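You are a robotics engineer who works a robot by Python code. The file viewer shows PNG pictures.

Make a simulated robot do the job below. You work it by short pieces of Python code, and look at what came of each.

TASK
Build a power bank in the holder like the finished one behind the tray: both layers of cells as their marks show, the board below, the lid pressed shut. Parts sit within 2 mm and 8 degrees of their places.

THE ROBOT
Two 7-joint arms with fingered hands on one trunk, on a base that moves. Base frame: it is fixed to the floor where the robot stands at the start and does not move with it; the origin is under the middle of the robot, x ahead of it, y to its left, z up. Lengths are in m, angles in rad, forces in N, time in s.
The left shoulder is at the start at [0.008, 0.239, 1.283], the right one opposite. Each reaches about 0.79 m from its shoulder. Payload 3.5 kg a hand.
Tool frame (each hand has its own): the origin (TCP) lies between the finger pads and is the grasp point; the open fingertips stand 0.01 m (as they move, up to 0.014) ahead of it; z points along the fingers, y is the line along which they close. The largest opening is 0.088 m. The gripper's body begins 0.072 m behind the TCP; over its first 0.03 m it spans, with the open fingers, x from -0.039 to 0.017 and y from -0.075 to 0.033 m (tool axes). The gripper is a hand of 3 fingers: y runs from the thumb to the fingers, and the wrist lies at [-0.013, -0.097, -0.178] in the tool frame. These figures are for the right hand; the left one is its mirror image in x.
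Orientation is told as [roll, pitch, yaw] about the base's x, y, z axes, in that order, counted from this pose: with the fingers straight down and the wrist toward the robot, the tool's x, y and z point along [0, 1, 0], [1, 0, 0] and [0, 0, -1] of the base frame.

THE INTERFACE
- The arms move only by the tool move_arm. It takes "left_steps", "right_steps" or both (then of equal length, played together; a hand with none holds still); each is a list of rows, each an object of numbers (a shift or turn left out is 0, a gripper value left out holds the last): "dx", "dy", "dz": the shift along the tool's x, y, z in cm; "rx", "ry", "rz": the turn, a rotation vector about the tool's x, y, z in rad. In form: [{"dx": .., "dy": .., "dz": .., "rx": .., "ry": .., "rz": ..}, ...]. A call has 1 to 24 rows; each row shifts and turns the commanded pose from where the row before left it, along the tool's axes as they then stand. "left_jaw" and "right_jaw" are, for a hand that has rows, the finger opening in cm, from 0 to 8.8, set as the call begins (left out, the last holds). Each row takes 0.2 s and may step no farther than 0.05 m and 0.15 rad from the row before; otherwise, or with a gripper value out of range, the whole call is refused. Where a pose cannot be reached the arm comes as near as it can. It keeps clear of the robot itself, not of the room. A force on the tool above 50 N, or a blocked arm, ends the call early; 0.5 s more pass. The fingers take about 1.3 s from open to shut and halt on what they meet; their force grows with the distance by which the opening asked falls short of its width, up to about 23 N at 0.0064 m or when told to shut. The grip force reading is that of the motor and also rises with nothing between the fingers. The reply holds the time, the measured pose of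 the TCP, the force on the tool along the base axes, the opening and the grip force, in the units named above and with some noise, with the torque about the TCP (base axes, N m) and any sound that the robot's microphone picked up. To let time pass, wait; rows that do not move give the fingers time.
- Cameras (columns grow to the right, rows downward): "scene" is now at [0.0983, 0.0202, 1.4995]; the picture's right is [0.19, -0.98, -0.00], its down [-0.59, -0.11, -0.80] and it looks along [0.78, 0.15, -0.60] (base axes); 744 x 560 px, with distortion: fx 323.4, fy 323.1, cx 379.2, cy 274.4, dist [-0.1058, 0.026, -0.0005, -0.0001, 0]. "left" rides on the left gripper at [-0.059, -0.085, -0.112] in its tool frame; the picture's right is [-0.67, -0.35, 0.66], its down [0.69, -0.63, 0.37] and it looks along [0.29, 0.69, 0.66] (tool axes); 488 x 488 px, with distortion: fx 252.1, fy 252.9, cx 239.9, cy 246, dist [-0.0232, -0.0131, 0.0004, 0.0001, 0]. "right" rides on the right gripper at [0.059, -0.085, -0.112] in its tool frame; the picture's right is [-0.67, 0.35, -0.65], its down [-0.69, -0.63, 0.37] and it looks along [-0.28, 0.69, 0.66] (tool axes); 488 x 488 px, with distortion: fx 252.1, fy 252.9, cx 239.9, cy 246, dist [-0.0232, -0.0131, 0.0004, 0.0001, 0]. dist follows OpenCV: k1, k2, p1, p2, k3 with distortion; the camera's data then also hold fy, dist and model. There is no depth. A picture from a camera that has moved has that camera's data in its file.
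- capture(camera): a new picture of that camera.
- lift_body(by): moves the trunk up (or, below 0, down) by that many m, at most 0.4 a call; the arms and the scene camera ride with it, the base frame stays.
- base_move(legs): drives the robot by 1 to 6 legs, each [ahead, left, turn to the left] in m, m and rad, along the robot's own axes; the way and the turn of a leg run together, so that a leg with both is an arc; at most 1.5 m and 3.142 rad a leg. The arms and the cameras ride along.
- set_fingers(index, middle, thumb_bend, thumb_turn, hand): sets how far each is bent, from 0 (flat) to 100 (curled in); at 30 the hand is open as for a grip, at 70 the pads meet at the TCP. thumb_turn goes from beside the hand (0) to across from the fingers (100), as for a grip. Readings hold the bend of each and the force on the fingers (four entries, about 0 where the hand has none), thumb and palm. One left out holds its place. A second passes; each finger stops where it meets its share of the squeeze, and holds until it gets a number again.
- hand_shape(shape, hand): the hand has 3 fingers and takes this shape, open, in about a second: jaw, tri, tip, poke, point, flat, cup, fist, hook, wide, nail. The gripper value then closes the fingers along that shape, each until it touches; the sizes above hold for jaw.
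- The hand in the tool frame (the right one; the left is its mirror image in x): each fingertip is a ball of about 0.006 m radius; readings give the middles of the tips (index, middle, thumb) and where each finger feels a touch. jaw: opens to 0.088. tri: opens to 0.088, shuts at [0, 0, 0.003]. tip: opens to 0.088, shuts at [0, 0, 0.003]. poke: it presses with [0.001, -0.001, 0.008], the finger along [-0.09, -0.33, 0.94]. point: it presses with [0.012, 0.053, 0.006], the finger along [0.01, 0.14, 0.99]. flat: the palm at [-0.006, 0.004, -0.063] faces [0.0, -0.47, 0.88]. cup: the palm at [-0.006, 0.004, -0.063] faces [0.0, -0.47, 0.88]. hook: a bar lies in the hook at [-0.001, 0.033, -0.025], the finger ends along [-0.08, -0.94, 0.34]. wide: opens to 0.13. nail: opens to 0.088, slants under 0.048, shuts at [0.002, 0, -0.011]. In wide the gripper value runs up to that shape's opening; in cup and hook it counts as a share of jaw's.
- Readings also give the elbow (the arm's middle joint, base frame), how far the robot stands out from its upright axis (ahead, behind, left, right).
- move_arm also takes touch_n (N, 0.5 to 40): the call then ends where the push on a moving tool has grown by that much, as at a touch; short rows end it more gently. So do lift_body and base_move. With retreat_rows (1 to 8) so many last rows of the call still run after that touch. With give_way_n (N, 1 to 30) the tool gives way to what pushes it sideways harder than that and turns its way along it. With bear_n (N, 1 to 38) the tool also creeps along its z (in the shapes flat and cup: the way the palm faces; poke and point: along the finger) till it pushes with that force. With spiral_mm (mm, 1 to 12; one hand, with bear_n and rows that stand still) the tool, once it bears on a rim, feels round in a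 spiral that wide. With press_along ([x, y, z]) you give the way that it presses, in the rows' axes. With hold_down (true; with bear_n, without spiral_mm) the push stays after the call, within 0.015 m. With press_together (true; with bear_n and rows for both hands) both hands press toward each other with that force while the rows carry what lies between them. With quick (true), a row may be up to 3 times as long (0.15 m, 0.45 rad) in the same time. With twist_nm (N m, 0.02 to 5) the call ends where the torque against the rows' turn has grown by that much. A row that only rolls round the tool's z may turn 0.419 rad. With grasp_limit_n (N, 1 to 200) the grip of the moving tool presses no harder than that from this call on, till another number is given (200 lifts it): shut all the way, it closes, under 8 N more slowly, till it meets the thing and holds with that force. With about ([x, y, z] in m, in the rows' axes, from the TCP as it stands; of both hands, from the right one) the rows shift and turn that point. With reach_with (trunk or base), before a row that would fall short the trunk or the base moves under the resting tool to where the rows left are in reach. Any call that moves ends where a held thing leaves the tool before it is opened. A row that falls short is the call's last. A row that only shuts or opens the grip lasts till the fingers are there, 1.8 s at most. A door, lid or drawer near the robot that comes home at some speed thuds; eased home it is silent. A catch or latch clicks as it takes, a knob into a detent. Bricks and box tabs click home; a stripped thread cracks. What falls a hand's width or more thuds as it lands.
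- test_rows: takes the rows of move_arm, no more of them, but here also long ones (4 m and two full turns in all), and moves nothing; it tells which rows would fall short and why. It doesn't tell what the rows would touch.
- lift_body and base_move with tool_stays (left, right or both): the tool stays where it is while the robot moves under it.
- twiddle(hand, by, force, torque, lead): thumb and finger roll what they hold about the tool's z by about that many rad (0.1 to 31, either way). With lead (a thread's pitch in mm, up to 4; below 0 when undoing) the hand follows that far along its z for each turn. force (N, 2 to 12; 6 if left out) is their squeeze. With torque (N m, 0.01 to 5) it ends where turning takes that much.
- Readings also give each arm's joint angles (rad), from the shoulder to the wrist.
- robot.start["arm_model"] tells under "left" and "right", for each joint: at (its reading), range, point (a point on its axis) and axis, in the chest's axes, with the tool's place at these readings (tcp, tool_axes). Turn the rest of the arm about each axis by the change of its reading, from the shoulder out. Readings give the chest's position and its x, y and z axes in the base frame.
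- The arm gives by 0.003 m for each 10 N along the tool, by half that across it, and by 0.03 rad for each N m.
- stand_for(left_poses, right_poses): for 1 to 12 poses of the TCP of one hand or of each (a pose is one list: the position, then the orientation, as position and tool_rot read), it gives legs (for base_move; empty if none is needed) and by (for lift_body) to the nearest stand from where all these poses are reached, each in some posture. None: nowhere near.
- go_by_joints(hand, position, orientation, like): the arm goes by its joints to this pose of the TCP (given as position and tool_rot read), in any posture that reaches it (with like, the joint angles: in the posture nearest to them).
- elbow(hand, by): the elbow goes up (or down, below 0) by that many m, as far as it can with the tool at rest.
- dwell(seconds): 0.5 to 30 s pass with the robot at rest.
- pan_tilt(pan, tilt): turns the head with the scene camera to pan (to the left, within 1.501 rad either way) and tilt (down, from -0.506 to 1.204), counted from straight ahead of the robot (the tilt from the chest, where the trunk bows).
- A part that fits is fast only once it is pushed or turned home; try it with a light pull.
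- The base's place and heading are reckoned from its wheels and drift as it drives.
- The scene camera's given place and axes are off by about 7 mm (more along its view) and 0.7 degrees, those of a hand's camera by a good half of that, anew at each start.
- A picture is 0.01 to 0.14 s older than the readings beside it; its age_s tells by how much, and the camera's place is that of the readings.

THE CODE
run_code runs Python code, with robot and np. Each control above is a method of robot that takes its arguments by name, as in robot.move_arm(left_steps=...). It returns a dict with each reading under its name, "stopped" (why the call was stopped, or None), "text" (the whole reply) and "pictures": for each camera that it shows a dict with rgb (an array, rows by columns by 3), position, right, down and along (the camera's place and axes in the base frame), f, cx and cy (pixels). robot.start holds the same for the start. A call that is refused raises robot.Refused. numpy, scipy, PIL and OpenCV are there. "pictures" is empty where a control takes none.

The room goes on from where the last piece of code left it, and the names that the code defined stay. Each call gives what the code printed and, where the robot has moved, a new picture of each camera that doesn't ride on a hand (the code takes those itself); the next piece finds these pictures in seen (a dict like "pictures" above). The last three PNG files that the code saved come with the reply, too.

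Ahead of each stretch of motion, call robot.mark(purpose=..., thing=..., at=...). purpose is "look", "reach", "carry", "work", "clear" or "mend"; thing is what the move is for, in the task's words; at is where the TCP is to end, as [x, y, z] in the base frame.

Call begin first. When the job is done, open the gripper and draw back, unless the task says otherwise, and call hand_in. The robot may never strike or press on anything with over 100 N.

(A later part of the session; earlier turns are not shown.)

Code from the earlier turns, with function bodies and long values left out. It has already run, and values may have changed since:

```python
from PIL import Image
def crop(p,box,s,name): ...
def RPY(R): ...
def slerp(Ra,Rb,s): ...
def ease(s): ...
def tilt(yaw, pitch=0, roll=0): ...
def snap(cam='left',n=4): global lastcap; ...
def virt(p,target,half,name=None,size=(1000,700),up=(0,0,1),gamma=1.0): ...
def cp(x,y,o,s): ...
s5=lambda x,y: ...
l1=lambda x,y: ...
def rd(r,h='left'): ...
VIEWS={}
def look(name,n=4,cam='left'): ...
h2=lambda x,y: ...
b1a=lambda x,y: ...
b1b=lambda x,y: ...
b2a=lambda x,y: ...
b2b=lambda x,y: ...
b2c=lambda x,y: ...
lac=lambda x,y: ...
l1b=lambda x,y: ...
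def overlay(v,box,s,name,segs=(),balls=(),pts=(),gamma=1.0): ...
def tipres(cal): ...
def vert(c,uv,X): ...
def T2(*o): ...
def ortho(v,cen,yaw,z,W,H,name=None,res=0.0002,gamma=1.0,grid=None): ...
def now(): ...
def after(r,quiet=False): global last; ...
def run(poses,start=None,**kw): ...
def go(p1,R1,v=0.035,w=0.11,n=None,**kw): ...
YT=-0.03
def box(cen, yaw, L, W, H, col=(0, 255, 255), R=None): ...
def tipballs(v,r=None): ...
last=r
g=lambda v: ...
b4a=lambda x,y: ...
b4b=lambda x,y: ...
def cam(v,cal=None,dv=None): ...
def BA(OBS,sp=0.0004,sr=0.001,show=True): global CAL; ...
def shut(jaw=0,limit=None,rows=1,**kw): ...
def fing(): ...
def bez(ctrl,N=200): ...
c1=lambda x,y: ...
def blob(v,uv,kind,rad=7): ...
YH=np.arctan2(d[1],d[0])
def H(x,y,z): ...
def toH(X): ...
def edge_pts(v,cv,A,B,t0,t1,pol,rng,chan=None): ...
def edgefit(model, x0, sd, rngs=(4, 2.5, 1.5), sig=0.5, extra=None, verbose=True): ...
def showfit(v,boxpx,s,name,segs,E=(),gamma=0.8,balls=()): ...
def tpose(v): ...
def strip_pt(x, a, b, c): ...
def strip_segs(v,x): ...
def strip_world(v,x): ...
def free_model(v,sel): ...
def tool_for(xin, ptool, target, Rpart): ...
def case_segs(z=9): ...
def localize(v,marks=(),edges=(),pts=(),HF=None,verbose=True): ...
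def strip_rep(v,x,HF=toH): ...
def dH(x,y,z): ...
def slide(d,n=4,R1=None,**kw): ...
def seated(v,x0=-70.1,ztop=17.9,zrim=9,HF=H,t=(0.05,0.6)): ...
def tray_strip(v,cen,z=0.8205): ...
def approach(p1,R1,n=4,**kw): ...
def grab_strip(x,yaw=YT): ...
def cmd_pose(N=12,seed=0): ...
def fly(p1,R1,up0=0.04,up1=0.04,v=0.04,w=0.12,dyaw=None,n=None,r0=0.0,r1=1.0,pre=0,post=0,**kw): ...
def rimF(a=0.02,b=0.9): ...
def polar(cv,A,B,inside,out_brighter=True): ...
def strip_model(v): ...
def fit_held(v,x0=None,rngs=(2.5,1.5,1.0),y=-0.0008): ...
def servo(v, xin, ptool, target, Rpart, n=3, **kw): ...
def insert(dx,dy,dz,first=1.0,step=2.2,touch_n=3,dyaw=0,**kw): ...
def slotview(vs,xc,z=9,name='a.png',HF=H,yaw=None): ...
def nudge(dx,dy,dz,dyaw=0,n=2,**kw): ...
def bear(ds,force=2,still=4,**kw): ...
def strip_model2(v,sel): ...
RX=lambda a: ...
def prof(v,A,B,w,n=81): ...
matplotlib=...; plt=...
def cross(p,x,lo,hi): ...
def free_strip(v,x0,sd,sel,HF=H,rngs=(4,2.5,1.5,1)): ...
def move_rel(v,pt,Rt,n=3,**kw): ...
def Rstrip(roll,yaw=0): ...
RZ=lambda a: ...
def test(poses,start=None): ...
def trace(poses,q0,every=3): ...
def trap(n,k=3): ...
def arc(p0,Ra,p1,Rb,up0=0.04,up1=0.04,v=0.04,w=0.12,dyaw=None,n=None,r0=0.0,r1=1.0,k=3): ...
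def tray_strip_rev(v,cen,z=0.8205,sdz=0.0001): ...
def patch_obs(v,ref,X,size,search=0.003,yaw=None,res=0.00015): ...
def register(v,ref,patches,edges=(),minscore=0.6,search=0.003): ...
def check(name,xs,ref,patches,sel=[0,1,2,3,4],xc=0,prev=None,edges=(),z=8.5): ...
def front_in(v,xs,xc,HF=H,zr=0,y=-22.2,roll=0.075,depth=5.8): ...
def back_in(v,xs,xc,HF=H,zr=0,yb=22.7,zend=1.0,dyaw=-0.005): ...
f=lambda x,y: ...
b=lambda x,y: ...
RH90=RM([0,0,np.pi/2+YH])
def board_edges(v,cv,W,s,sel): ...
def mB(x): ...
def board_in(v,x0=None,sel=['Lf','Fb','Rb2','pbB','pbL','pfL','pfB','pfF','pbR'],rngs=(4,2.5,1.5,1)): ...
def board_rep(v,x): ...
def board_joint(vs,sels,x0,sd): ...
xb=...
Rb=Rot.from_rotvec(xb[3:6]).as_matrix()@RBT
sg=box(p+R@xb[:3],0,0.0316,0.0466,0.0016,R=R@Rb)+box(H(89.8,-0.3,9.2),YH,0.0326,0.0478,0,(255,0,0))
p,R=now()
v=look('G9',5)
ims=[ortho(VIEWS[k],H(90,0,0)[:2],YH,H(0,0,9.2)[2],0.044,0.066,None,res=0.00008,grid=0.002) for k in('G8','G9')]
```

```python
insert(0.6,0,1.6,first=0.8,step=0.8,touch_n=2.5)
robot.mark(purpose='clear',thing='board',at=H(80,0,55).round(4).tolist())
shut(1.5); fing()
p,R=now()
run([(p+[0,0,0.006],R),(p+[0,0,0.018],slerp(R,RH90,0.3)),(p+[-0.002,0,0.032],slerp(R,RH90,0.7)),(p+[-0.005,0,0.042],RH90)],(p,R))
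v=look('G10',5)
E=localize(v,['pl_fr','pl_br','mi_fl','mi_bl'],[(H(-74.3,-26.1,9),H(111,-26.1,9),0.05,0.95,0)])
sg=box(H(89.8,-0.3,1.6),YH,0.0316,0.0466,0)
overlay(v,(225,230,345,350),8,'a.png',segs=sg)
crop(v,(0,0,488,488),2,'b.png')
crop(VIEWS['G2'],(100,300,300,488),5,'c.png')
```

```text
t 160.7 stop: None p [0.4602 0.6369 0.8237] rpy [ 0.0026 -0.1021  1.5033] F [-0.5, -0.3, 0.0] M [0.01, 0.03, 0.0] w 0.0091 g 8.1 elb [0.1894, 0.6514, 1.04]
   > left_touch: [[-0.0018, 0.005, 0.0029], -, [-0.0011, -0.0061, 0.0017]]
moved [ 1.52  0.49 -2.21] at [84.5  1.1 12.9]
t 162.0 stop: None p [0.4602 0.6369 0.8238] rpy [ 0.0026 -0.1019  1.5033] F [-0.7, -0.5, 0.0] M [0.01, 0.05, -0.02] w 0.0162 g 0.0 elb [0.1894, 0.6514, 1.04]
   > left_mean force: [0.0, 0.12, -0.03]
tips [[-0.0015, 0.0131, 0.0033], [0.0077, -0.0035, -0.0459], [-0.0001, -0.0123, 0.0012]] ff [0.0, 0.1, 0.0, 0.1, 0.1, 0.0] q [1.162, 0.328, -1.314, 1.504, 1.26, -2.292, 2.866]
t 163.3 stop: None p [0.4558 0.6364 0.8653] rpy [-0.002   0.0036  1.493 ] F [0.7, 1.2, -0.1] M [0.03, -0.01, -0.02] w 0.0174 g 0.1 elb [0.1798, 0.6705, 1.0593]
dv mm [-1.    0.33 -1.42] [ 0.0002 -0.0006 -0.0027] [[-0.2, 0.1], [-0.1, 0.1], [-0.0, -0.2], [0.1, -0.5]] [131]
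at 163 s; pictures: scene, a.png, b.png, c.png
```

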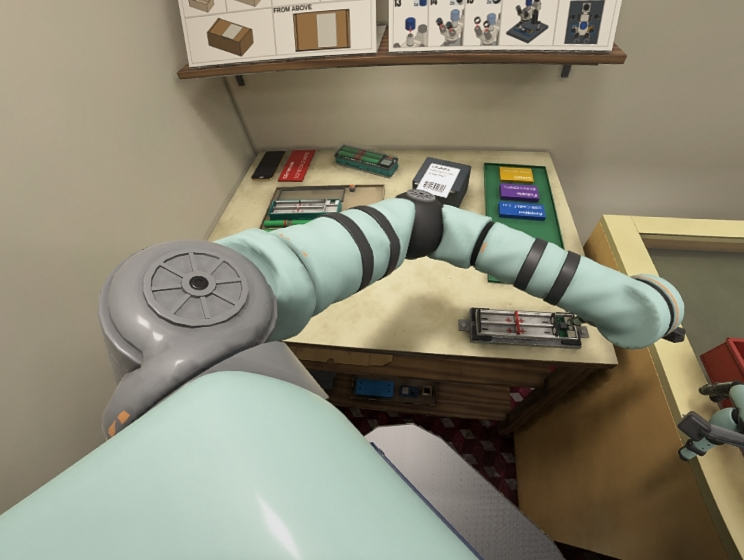

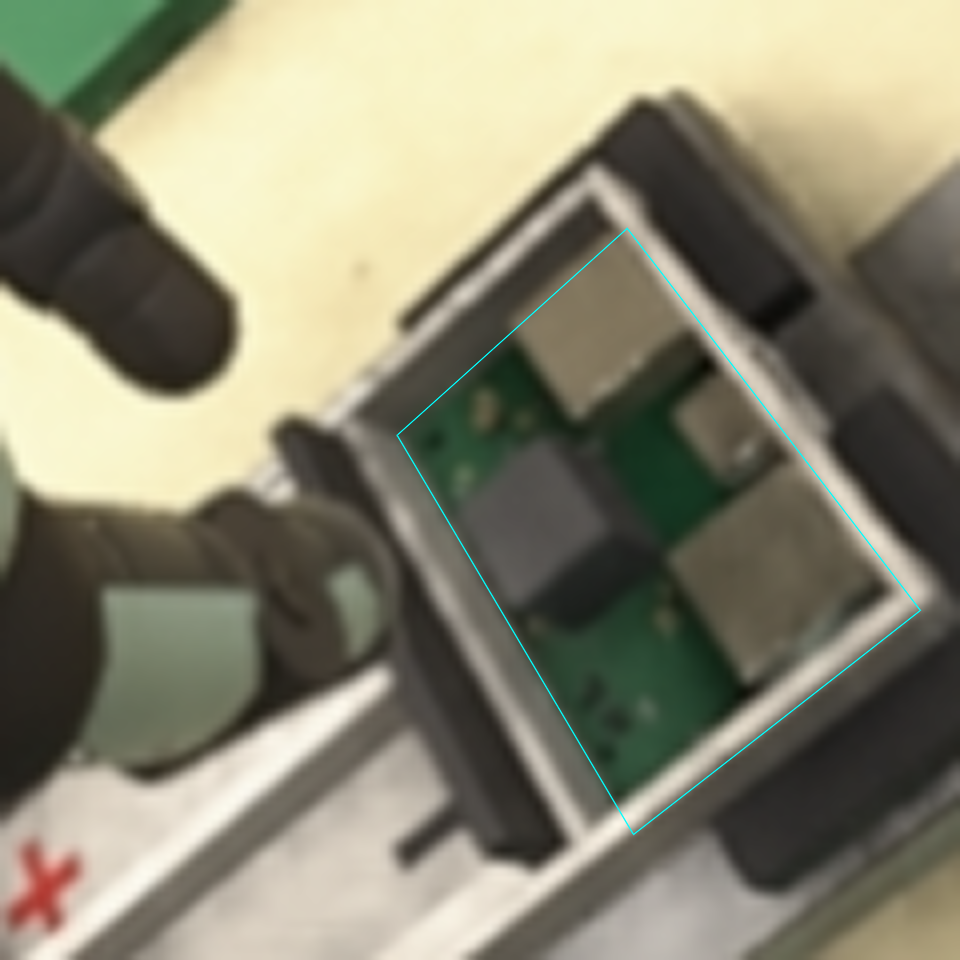

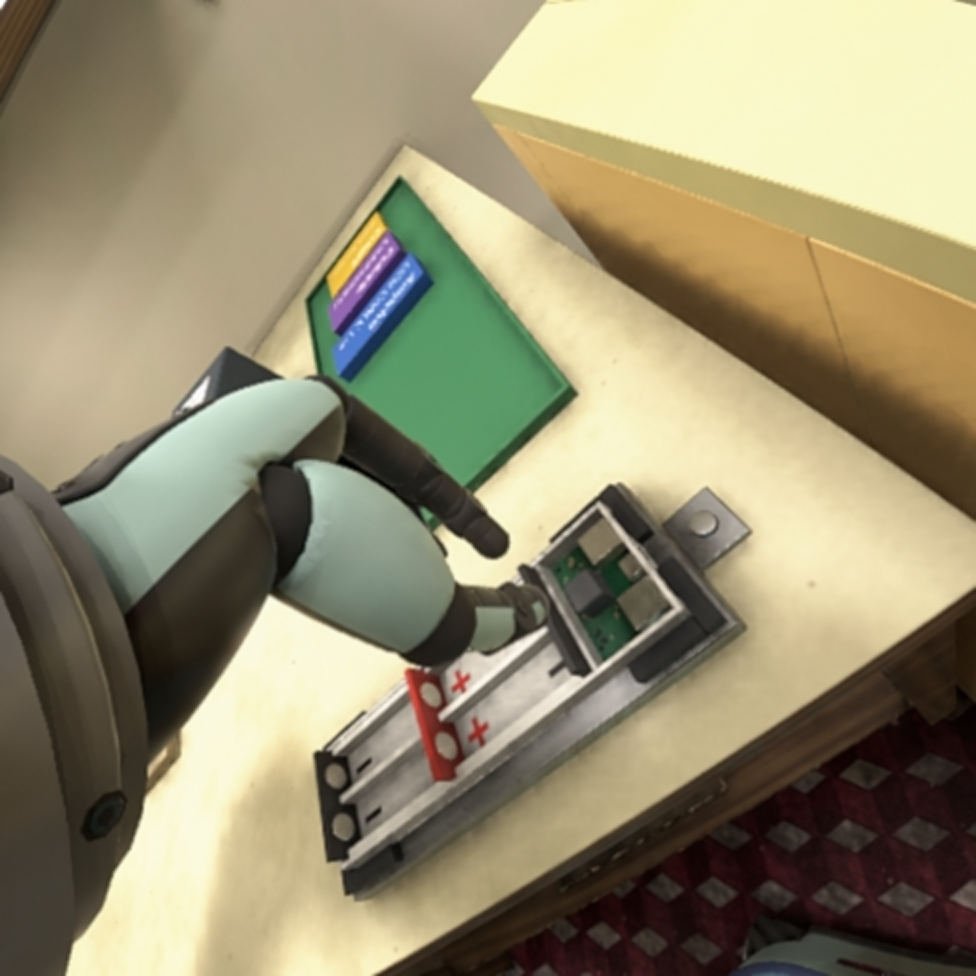

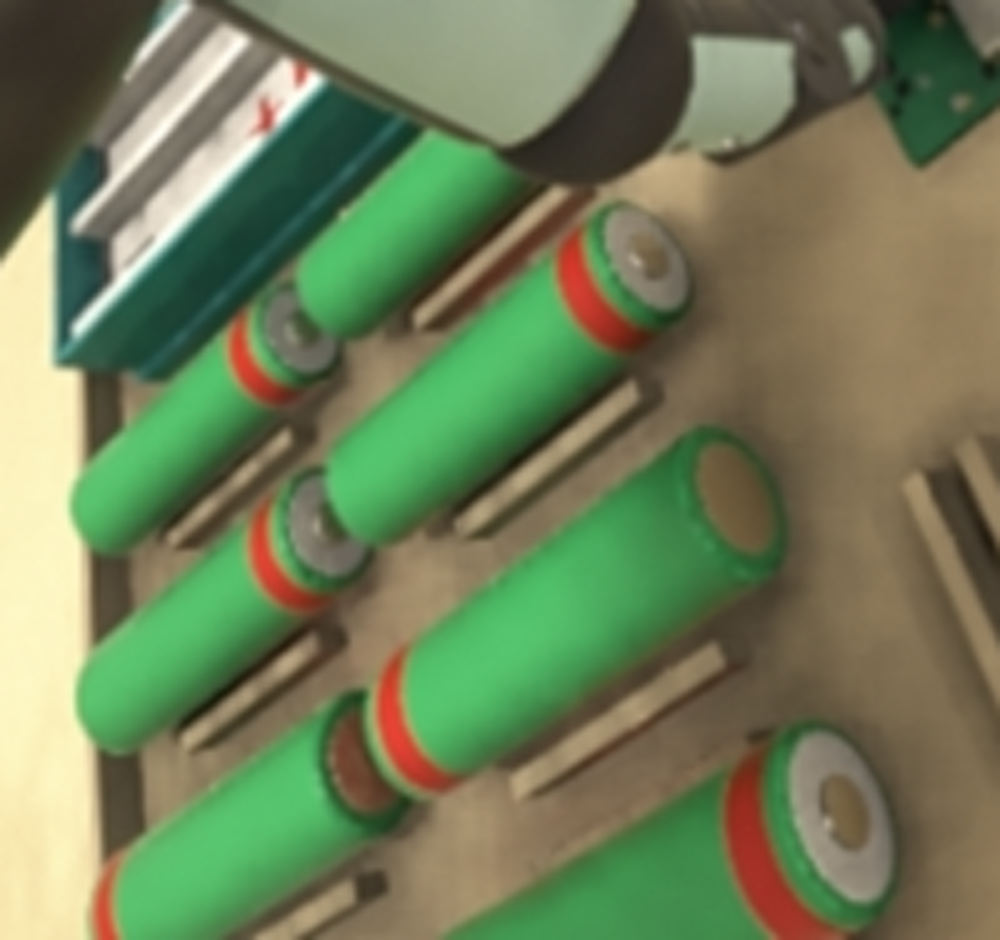

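```python
GR=(-0.5,1,-0.5)
def cyl_frame(cv,c,a):
    d=cv['position']-c; d=d-a*(d@a); D=np.linalg.norm(d); e1=d/D; e2=np.cross(a,e1); return e1,e2,D
def cyl_edges(v,cv,c,a,r,L,plus,sides=((0,1),(0,1)),near=(-80,80),far=(-70,70),chan=GR):
    # a: unit axis pointing to the end that faces the camera; plus=+1 if the red ring is at that end
    e1,e2,D=cyl_frame(cv,c,a); th=np.arccos(r/D); out=[]
    P=lambda s,t,rr=r:c+a*s+rr*(np.cos(t)*e1+np.sin(t)*e2)
    lo,hi=(0.04,0.82) if plus>0 else (0.18,0.96)
    for sg,(t0,t1) in zip((1,-1),sides):
        if t1>t0:
            A,B=P(-L/2,sg*th),P(L/2,sg*th); out.append((v,cv,A,B,max(t0,lo),min(t1,hi),polar(cv,A,B,c,False),chan))
    for s,rg,t00 in((L/2,near,np.pi),(-L/2,far,0)):
        if rg is None: continue
        for t in np.arange(rg[0],rg[1]+1,20):
            t=np.radians(t)+t00; m=P(s-np.sign(s)*0.0002,t,r-0.0002); tg=(-np.sin(t)*e1+np.cos(t)*e2)*0.0008
            out.append((v,cv,m-tg,m+tg,0,1,polar(cv,m-tg,m+tg,c+a*s*0.9,False),chan))
    return out
def cyl_segs(c,a,r,L,col=(0,255,255)):
    e1=np.cross(a,[0,0,1]);e1/=np.linalg.norm(e1);e2=np.cross(a,e1);t=np.linspace(0,2*np.pi,25);s=[]
    for k in(-1,1):
        P=c+a*k*L/2+r*(np.cos(t)[:,None]*e1+np.sin(t)[:,None]*e2); s+=[(P[i],P[i+1],col) for i in range(24)]
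    return s
aT=RZ(YT)[:,0]; bT=RZ(YT)[:,1]
def CG(col,row): return np.array([-0.0855,0.838,0.8102])+bT*0.032*row-aT*0.076*col
sg=sum([cyl_segs(CG(c,r),aT,0.009,0.065) for c in(0,1) for r in range(4)],[])
overlay(VIEWS['G2'],(100,300,300,488),5,'a.png',segs=sg)
overlay(VIEWS['F1'],(170,80,340,250),6,'b.png',segs=sg)
overlay(VIEWS['B2'],(0,0,488,488),2,'c.png',segs=sg)
```

```text
at 163 s; pictures: a.png, b.png, c.png
```

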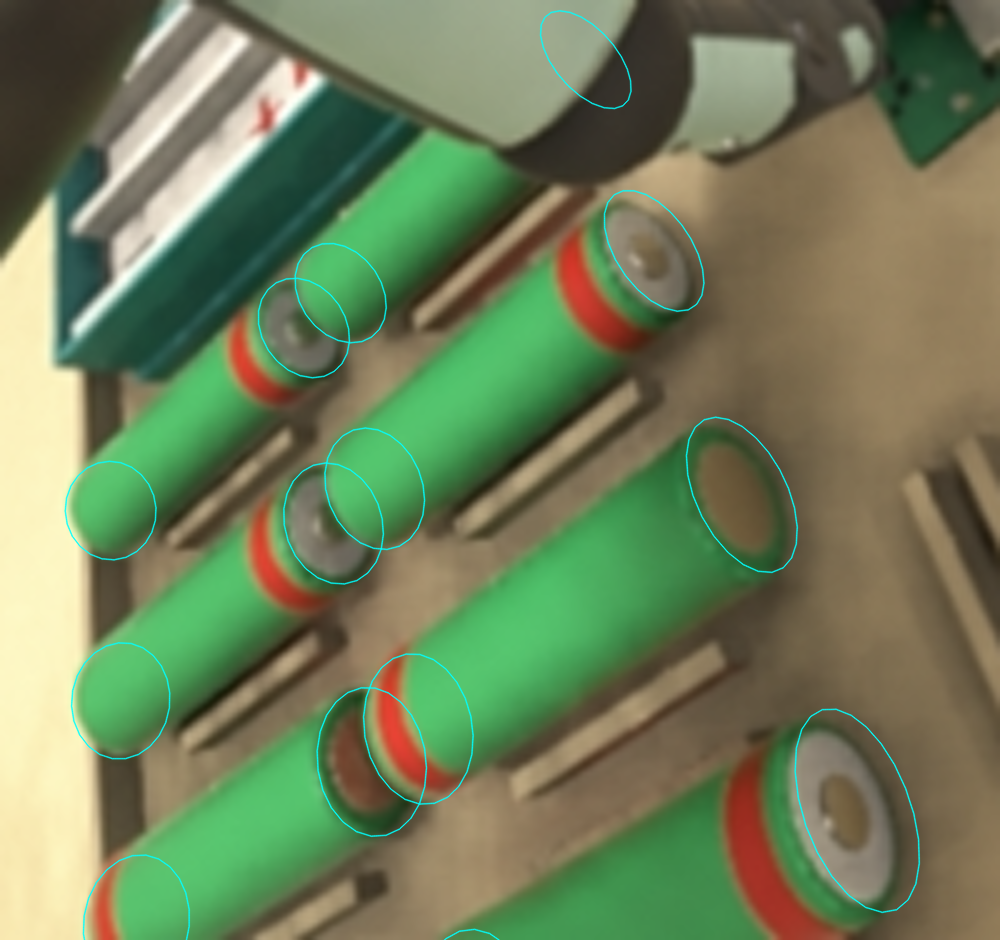

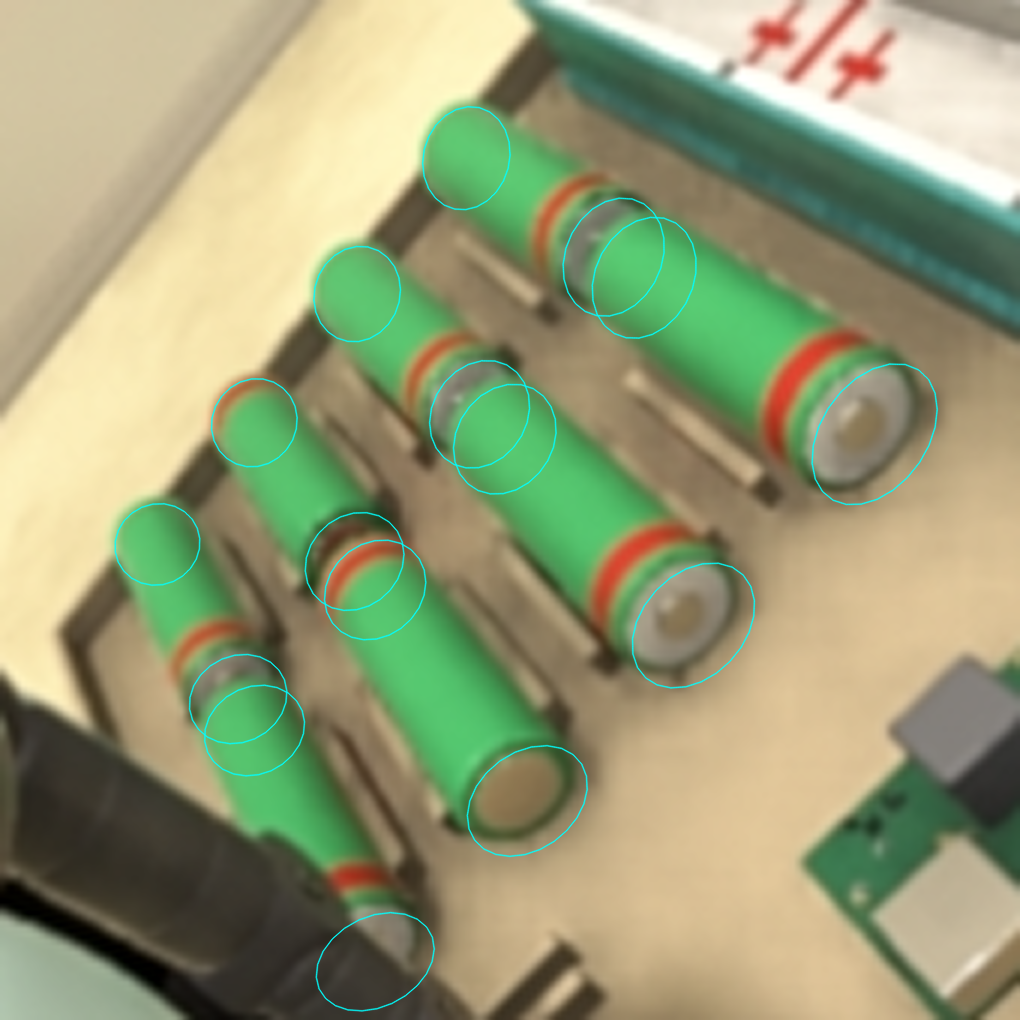

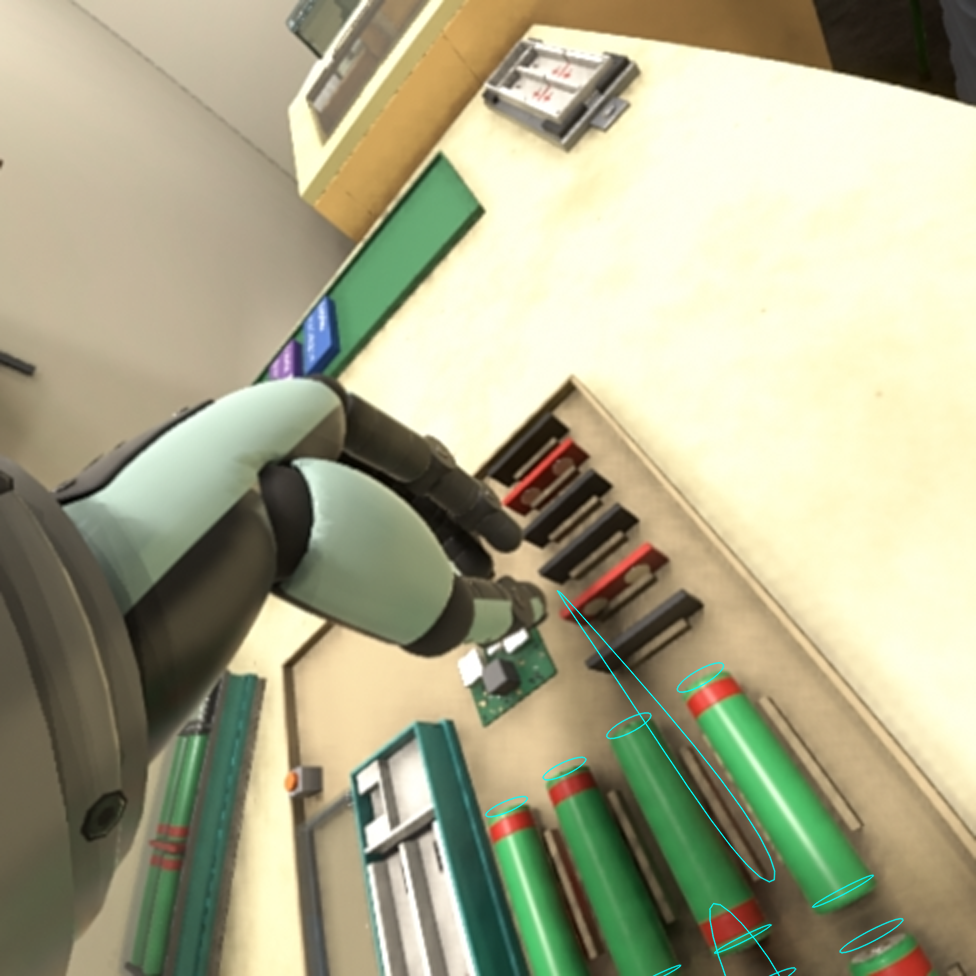

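```python
def mC(x):
    out=[]
    for i,(k,cells) in enumerate([('G2',[(0,2,1,dict(far=(-30,60))),(0,1,-1,dict(far=None)),(1,2,1,dict(near=None)),(1,3,1,dict(near=None,sides=((0,1),(0,1))))]),
                    ('F1',[(0,2,1,dict(far=None)),(0,3,1,dict(far=None)),(0,1,-1,dict(far=None)),(1,2,1,dict(near=None)),(1,0,1,dict(near=None))]),
                    ('B2',[(0,0,1,dict(near=(-60,60),far=None,flip=1)),(0,1,-1,dict(near=None,far=(-60,60),flip=1))])]):
        v=VIEWS[k];cv=cam(v)
        for col,row,pl,kw in cells:
            kw=dict(kw);fl=-1 if kw.pop('flip',0) else 1
            a=RZ(x[3])[:,0];b=RZ(x[3])[:,1]
            c=x[:3]+b*x[4]*row-a*x[5]*col+x[9+3*i:12+3*i]-a*pl*x[8]
            out+=cyl_edges(v,cv,c,a*fl,x[6],x[7],pl*fl,**kw)
    return out
x,E=edgefit(mC,[-0.086,0.838,0.8105,YT,0.032,0.076,0.009,0.064,0.0003]+[0]*9,[0.002,0.002,0.001,0.01,0.001,0.001,0.0005,0.002,0.0005]+[0.0007]*9,rngs=(3,2,1.2),verbose=False)
print(x); XC=x.copy()
m=mC(x)
for k,bx,s,nm in(('G2',(100,300,300,488),5,'a.png'),('F1',(170,80,340,250),6,'b.png')):
    showfit(VIEWS[k],np.array(bx),s,nm,[(e[2],e[3]) for e in m if e[0] is VIEWS[k]],[q for q,e in zip(E,m) if e[0] is VIEWS[k]])
def CG(col,row): return XC[:3]+RZ(XC[3])@np.array([-XC[5]*col,XC[4]*row,0])
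p,R,_=cmd_pose(); q0=np.array(last['left_joint angles'])
for col in(0,1):
    ps=arc(p,R,CG(col,0)+[0,0,0.025],tilt(np.pi/2+YT,0.15),0.03,0.05); print(len(ps),RPY(ps[-1][1])); test(ps,(p,R)); trace(ps,q0,6)
```

```text
[-0.088   0.838   0.8104 -0.0349  0.0322  0.0754  0.0087  0.0655  0.0002  0.0002  0.0006 -0.0014 -0.0002 -0.0004 -0.     -0.0002 -0.0001  0.0012]
18 [ 0.     -0.15    1.5408]
every row is in reach

0 [ 1.19  0.43 -1.21  1.65  1.46 -2.38  2.87] 0.0 0.0 elb [0.18 0.68 1.06] wr [0.43 0.54 1.05]
6 [ 0.79  1.01 -0.99  2.27  1.34 -2.4   2.8 ] 0.0 0.0 elb [-0.03  0.72  1.06] wr [0.24 0.6  1.06]
12 [ 0.31  1.86 -1.    2.37  0.59 -1.25  2.5 ] 0.0 0.0 elb [-0.18  0.66  1.24] wr [0.02 0.68 1.04]
17 [ 0.14  1.95 -1.18  2.07  0.   -0.82  2.79] 0.0 0.0 elb [-0.19  0.65  1.26] wr [-0.1   0.72  1.  ]
20 [ 0.     -0.15    1.5408]
every row is in reach

0 [ 1.19  0.43 -1.21  1.65  1.46 -2.38  2.87] 0.0 0.0 elb [0.18 0.68 1.06] wr [0.43 0.54 1.05]
6 [ 0.69  0.94 -0.88  2.29  1.36 -2.52  2.8 ] 0.0 0.0 elb [-0.03  0.7   1.03] wr [0.24 0.6  1.06]
12 [ 0.12  1.88 -0.81  2.42  0.61 -1.28  2.52] 0.0 0.0 elb [-0.19  0.66  1.25] wr [0.02 0.66 1.04]
18 [ 1.04  2.04 -2.2   1.95 -0.39 -0.64  2.95] 0.0 0.0 elb [-0.21  0.62  1.28] wr [-0.17  0.72  1.01]
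19 [ 1.35  2.04 -2.51  1.9  -0.43 -0.63  2.95] 0.0 0.0 elb [-0.21  0.62  1.27] wr [-0.18  0.72  1.  ]
at 163 s; pictures: scene, a.png, b.png
```

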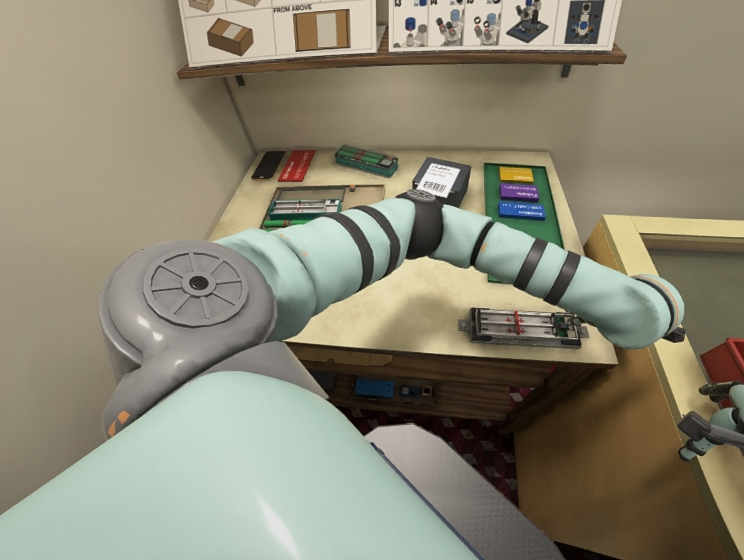

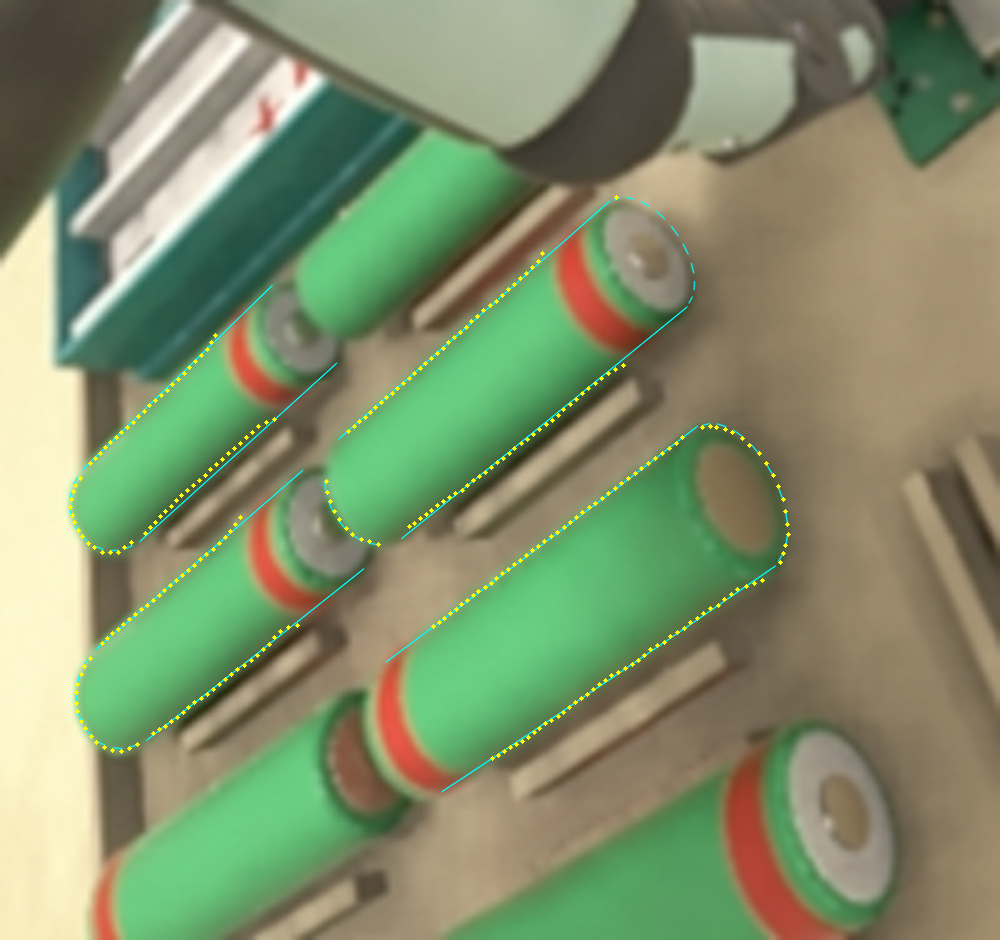

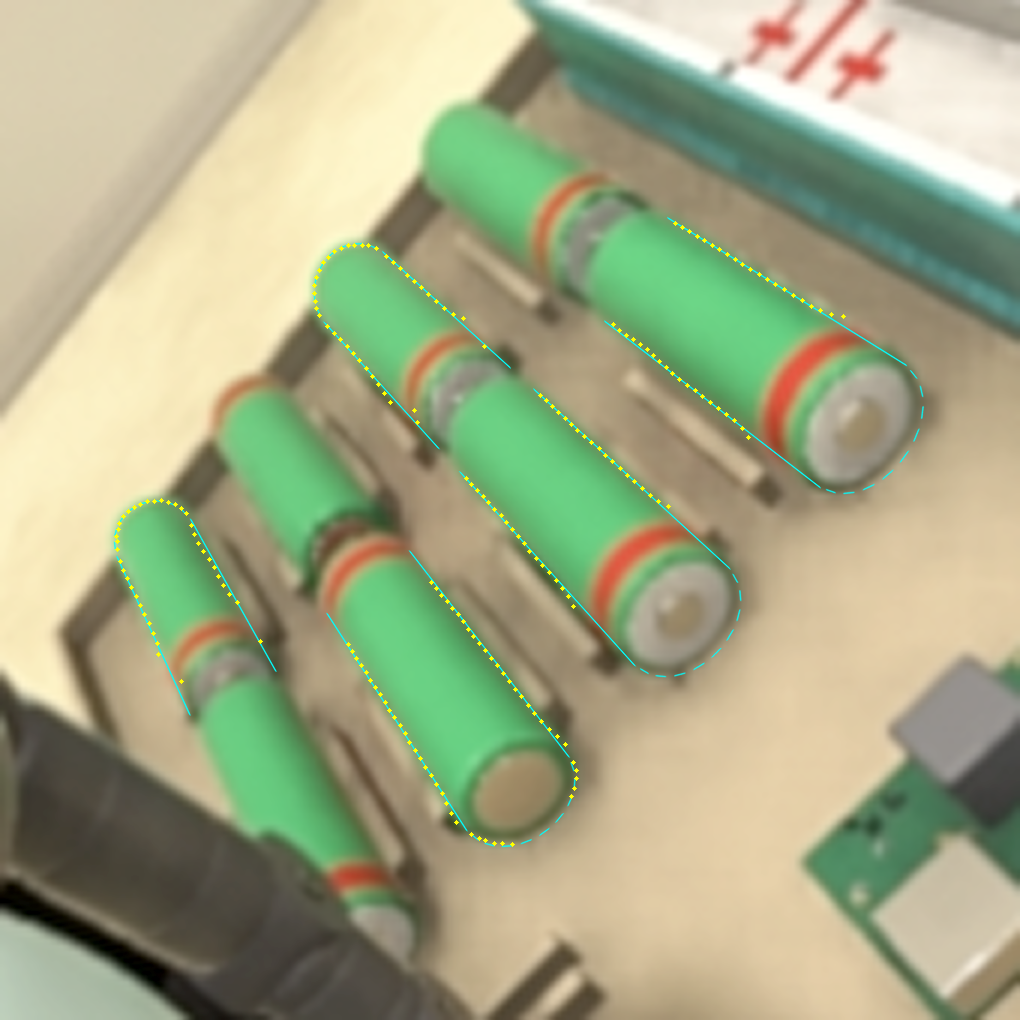

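```python
YC=XC[3]
def cell_grip(c,yaw,phi,depth=0.006):
    R=tilt(yaw,phi); return np.array(c)-R@np.array([0.001,-0.0005,depth]),R
pg,Rg=cell_grip(CG(0,0),np.pi/2+YC,0.1)
robot.mark(purpose='reach',thing='cell',at=pg.round(4).tolist())
after(robot.hand_shape(shape='jaw',hand='left'))
fly(pg+[0,0,0.019],Rg,up0=0.03,up1=0.05,left_jaw=2.4); fing()
v=look('H1',4); crop(v,(0,0,488,488),2,'a.png')
sg=sum([cyl_segs(CG(c,r),RZ(YC)[:,0],0.009,0.065) for c in(0,) for r in range(4)],[])
overlay(v,(180,190,380,390),5,'b.png',segs=sg,balls=tipballs(v))
```

```text
t 164.2 stop: None p [0.4557 0.6368 0.8661] rpy [-0.0004  0.0009  1.4945] F [-1.0, 0.5, -0.5] M [0.02, 0.0, -0.01] w 0.0864 g 0.1 elb [0.1798, 0.6705, 1.0593]
t 168.8 stop: None p [-0.0884  0.8386  0.8321] rpy [-0.001  -0.0958  1.5331] F [-0.1, -0.8, 0.9] M [0.0, -0.04, 0.01] w 0.024 g 0.1 elb [-0.1939, 0.652, 1.2684]
tips [[-0.0054, 0.018, 0.0037], [0.0086, 0.0182, 0.0035], [0.0001, -0.0188, 0.0034]] ff [0.1, 0.1, 0.0, 0.1, 0.1, 0.0] q [0.265, 1.969, -1.279, 2.072, 0.052, -0.747, 2.693]
at 169 s; pictures: scene, a.png, b.png
```

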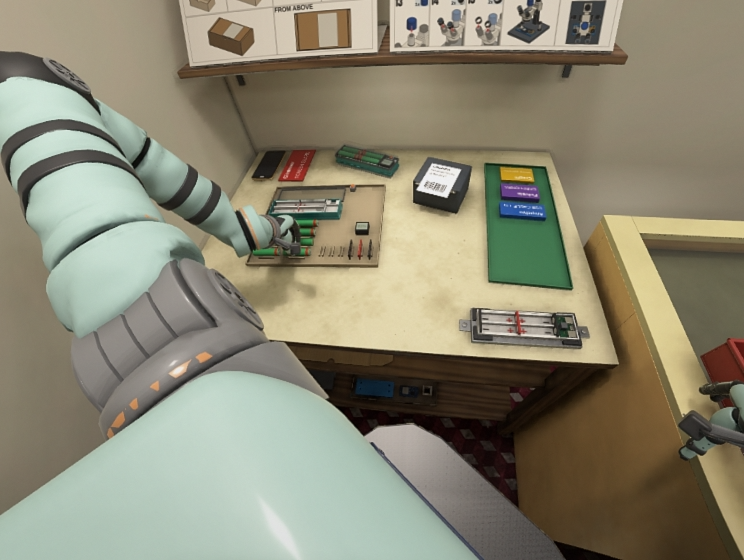

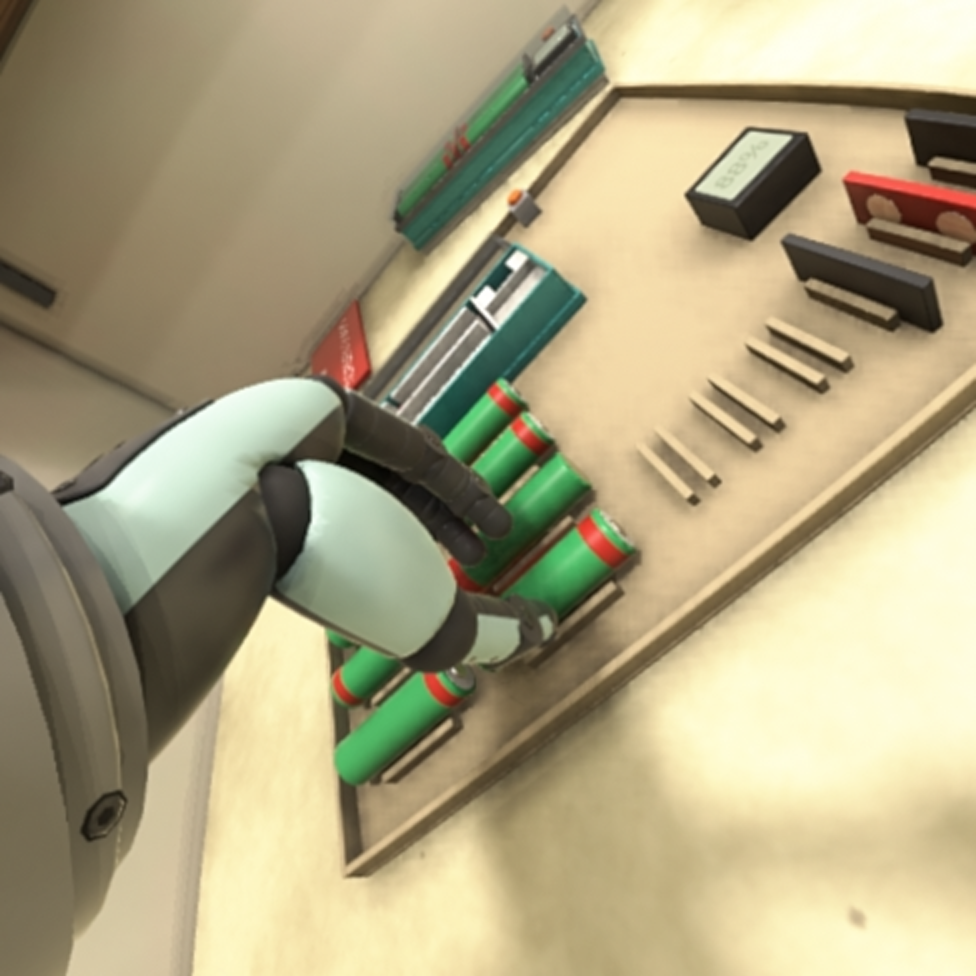

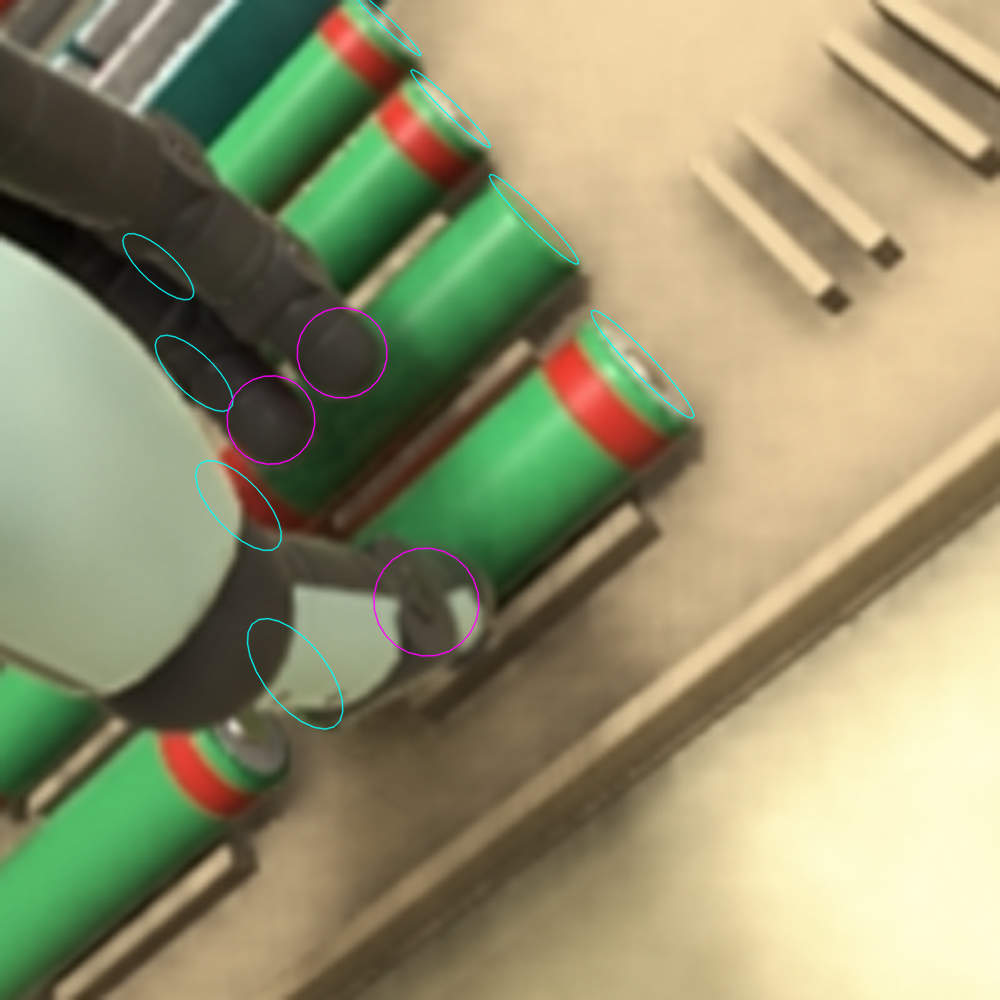

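```python
def cell_grip(c,yaw,phi,depth=0.0065):
    R=tilt(yaw,phi); return np.array(c)-R@np.array([0.001,0.0002,depth]),R
def down(pg,Rg,n=4,**kw):
    p,R,_=cmd_pose()
    return run([(p+(pg-p)*[min(1,2*i/n),min(1,2*i/n),i/n],slerp(R,Rg,min(1,2*i/n))) for i in range(1,n+1)],(p,R),**kw)
pg,Rg=cell_grip(CG(0,0),np.pi/2+YC,0.1); print(pg)
down(pg+[0,0,0.0008],Rg,left_jaw=2.05,touch_n=2.5); fing()
v=look('H2',4)
overlay(v,(180,190,380,390),5,'b.png',segs=sg,balls=tipballs(v))
```

```text
[-0.087   0.8371  0.8168]
t 170.4 stop: stopped in row 4 (left hand): the force on the tool changed by as much as was asked; the commanded pose now lies on the row's line, as far along as the tool got p [-0.0866  0.8397  0.8182] rpy [-0.0001 -0.0967  1.535 ] F [0.2, 0.5, 1.2] M [0.06, 0.0, 0.03] w 0.0201 g 0.1 elb [-0.1947, 0.6523, 1.2526]
   > left_touch: [-, [0.0098, 0.0271, 0.0031], -]
   > stopped in row 4 (left hand): the force on the tool changed by as much as was asked; the commanded pose now lies on the row's line, as far along as the tool got
tips [[-0.0046, 0.0166, 0.0029], [0.009, 0.0167, 0.0026], [-0.0002, -0.0167, 0.0036]] ff [0.0, 0.8, 0.0, 0.0, 0.0, 0.1] q [0.257, 1.918, -1.281, 2.04, 0.04, -0.768, 2.7]
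at 170 s; pictures: scene, b.png
```

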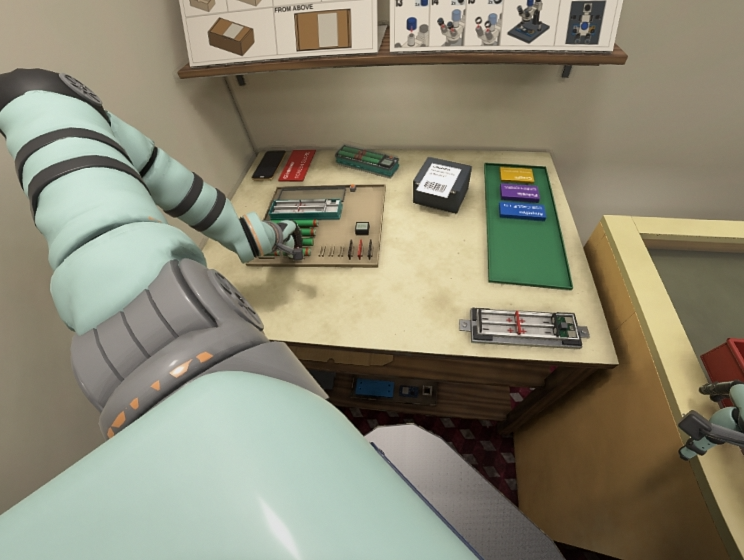

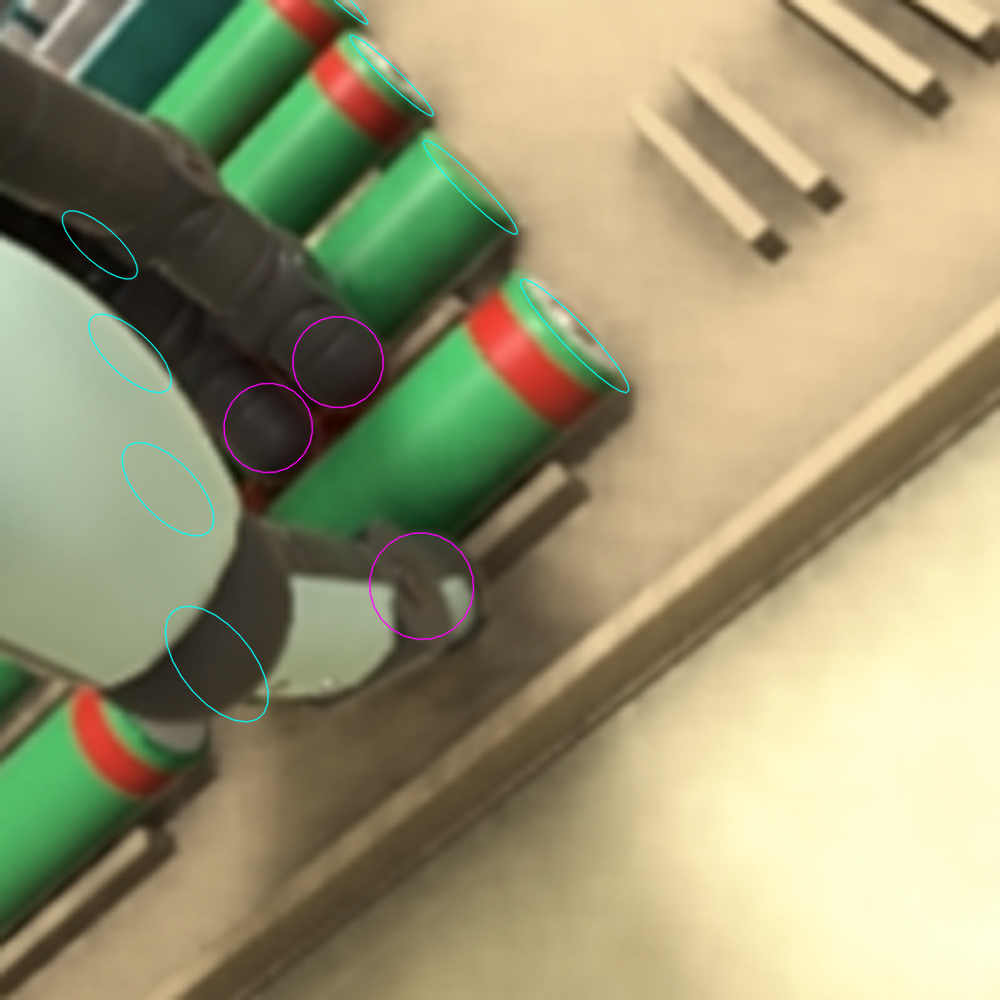

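```python
p,R=now()
run([(p+[0,-0.002,0],R),(pg+[0,-0.0003,0],R)],(p,R))
shut(0,limit=8); fing()
v=look('H3',4)
overlay(v,(180,190,380,390),5,'b.png',segs=sg,balls=tipballs(v))
```

```text
t 171.1 stop: None p [-0.0882  0.8359  0.8166] rpy [ 0.0002 -0.096   1.5362] F [-0.4, -0.2, -0.5] M [0.02, 0.01, 0.03] w 0.0206 g 0.1 elb [-0.1906, 0.6548, 1.2531]
   > left_touch: [-, [0.0085, 0.0309, 0.0009], -]
t 172.2 stop: None p [-0.0881  0.8358  0.8167] rpy [ 0.0001 -0.0952  1.5359] F [0.1, 0.9, 0.2] M [0.03, 0.05, 0.02] w 0.0126 g 7.7 elb [-0.1906, 0.6548, 1.2531]
   > left_mean force: [0.29, 0.42, 0.69]
   > left_touch: [[-0.005, 0.009, 0.0047], [0.0104, 0.0088, 0.0051], [0.0, -0.0071, 0.0041]]
tips [[-0.0043, 0.0136, 0.0025], [0.0097, 0.0134, 0.0034], [0.0, -0.0133, 0.0033]] ff [4.7, 2.4, 0.0, 0.0, 6.6, 0.0] q [0.253, 1.916, -1.285, 2.049, 0.035, -0.78, 2.71]
at 172 s; pictures: scene, b.png
```

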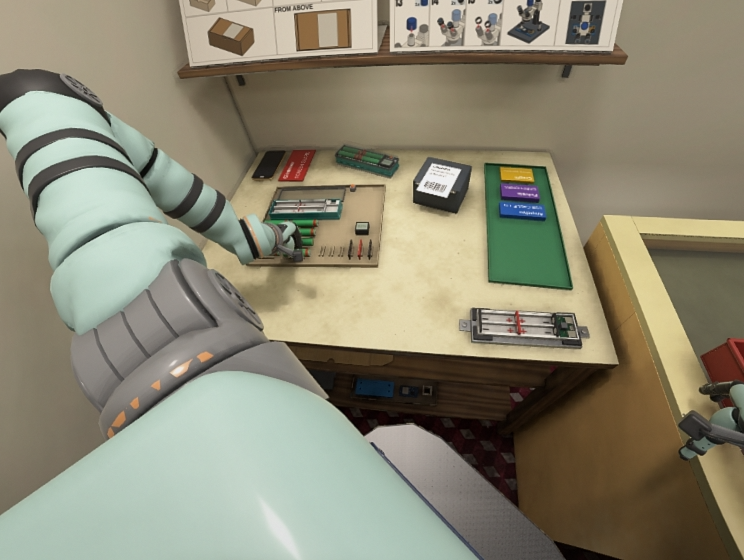

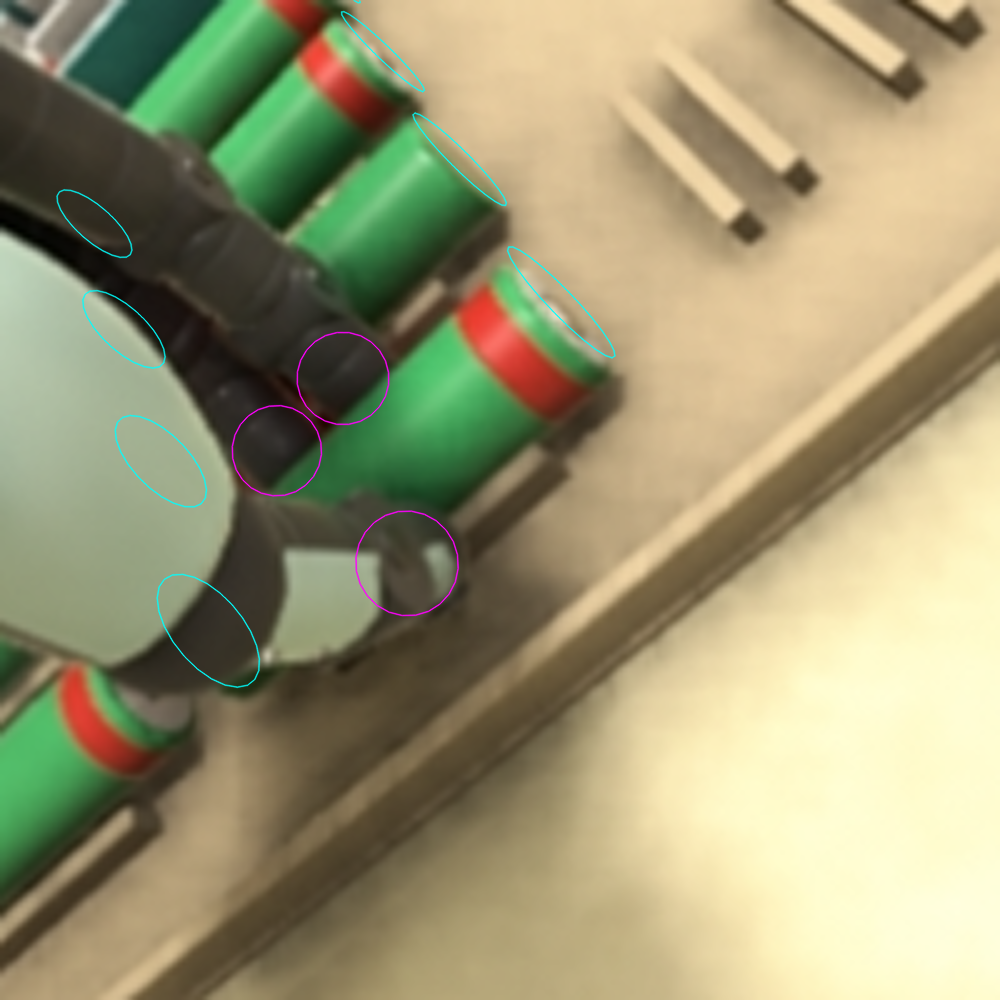

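```python
robot.mark(purpose='carry',thing='cell',at=H(-35,11,17).round(4).tolist())
slide([0,0,0.012],n=2); fing()
v=look('H4',4)
overlay(v,(180,190,380,390),5,'b.png',balls=tipballs(v))
```

```text
t 173.0 stop: None p [-0.0872  0.835   0.8295] rpy [-0.002  -0.0963  1.5355] F [-0.1, 0.5, -0.2] M [-0.02, 0.04, 0.0] w 0.012 g 7.6 elb [-0.1917, 0.6483, 1.2637]
   > left_touch: [[-0.0053, 0.0091, 0.0047], [0.01, 0.0087, 0.004], [0.0005, -0.0086, 0.005]]
tips [[-0.0052, 0.0124, 0.0041], [0.0097, 0.0134, 0.0034], [0.0, -0.0133, 0.0033]] ff [4.6, 2.2, 0.0, 0.1, 6.9, 0.0] q [0.255, 1.958, -1.279, 2.077, 0.042, -0.766, 2.71]
at 173 s; pictures: scene, b.png
```

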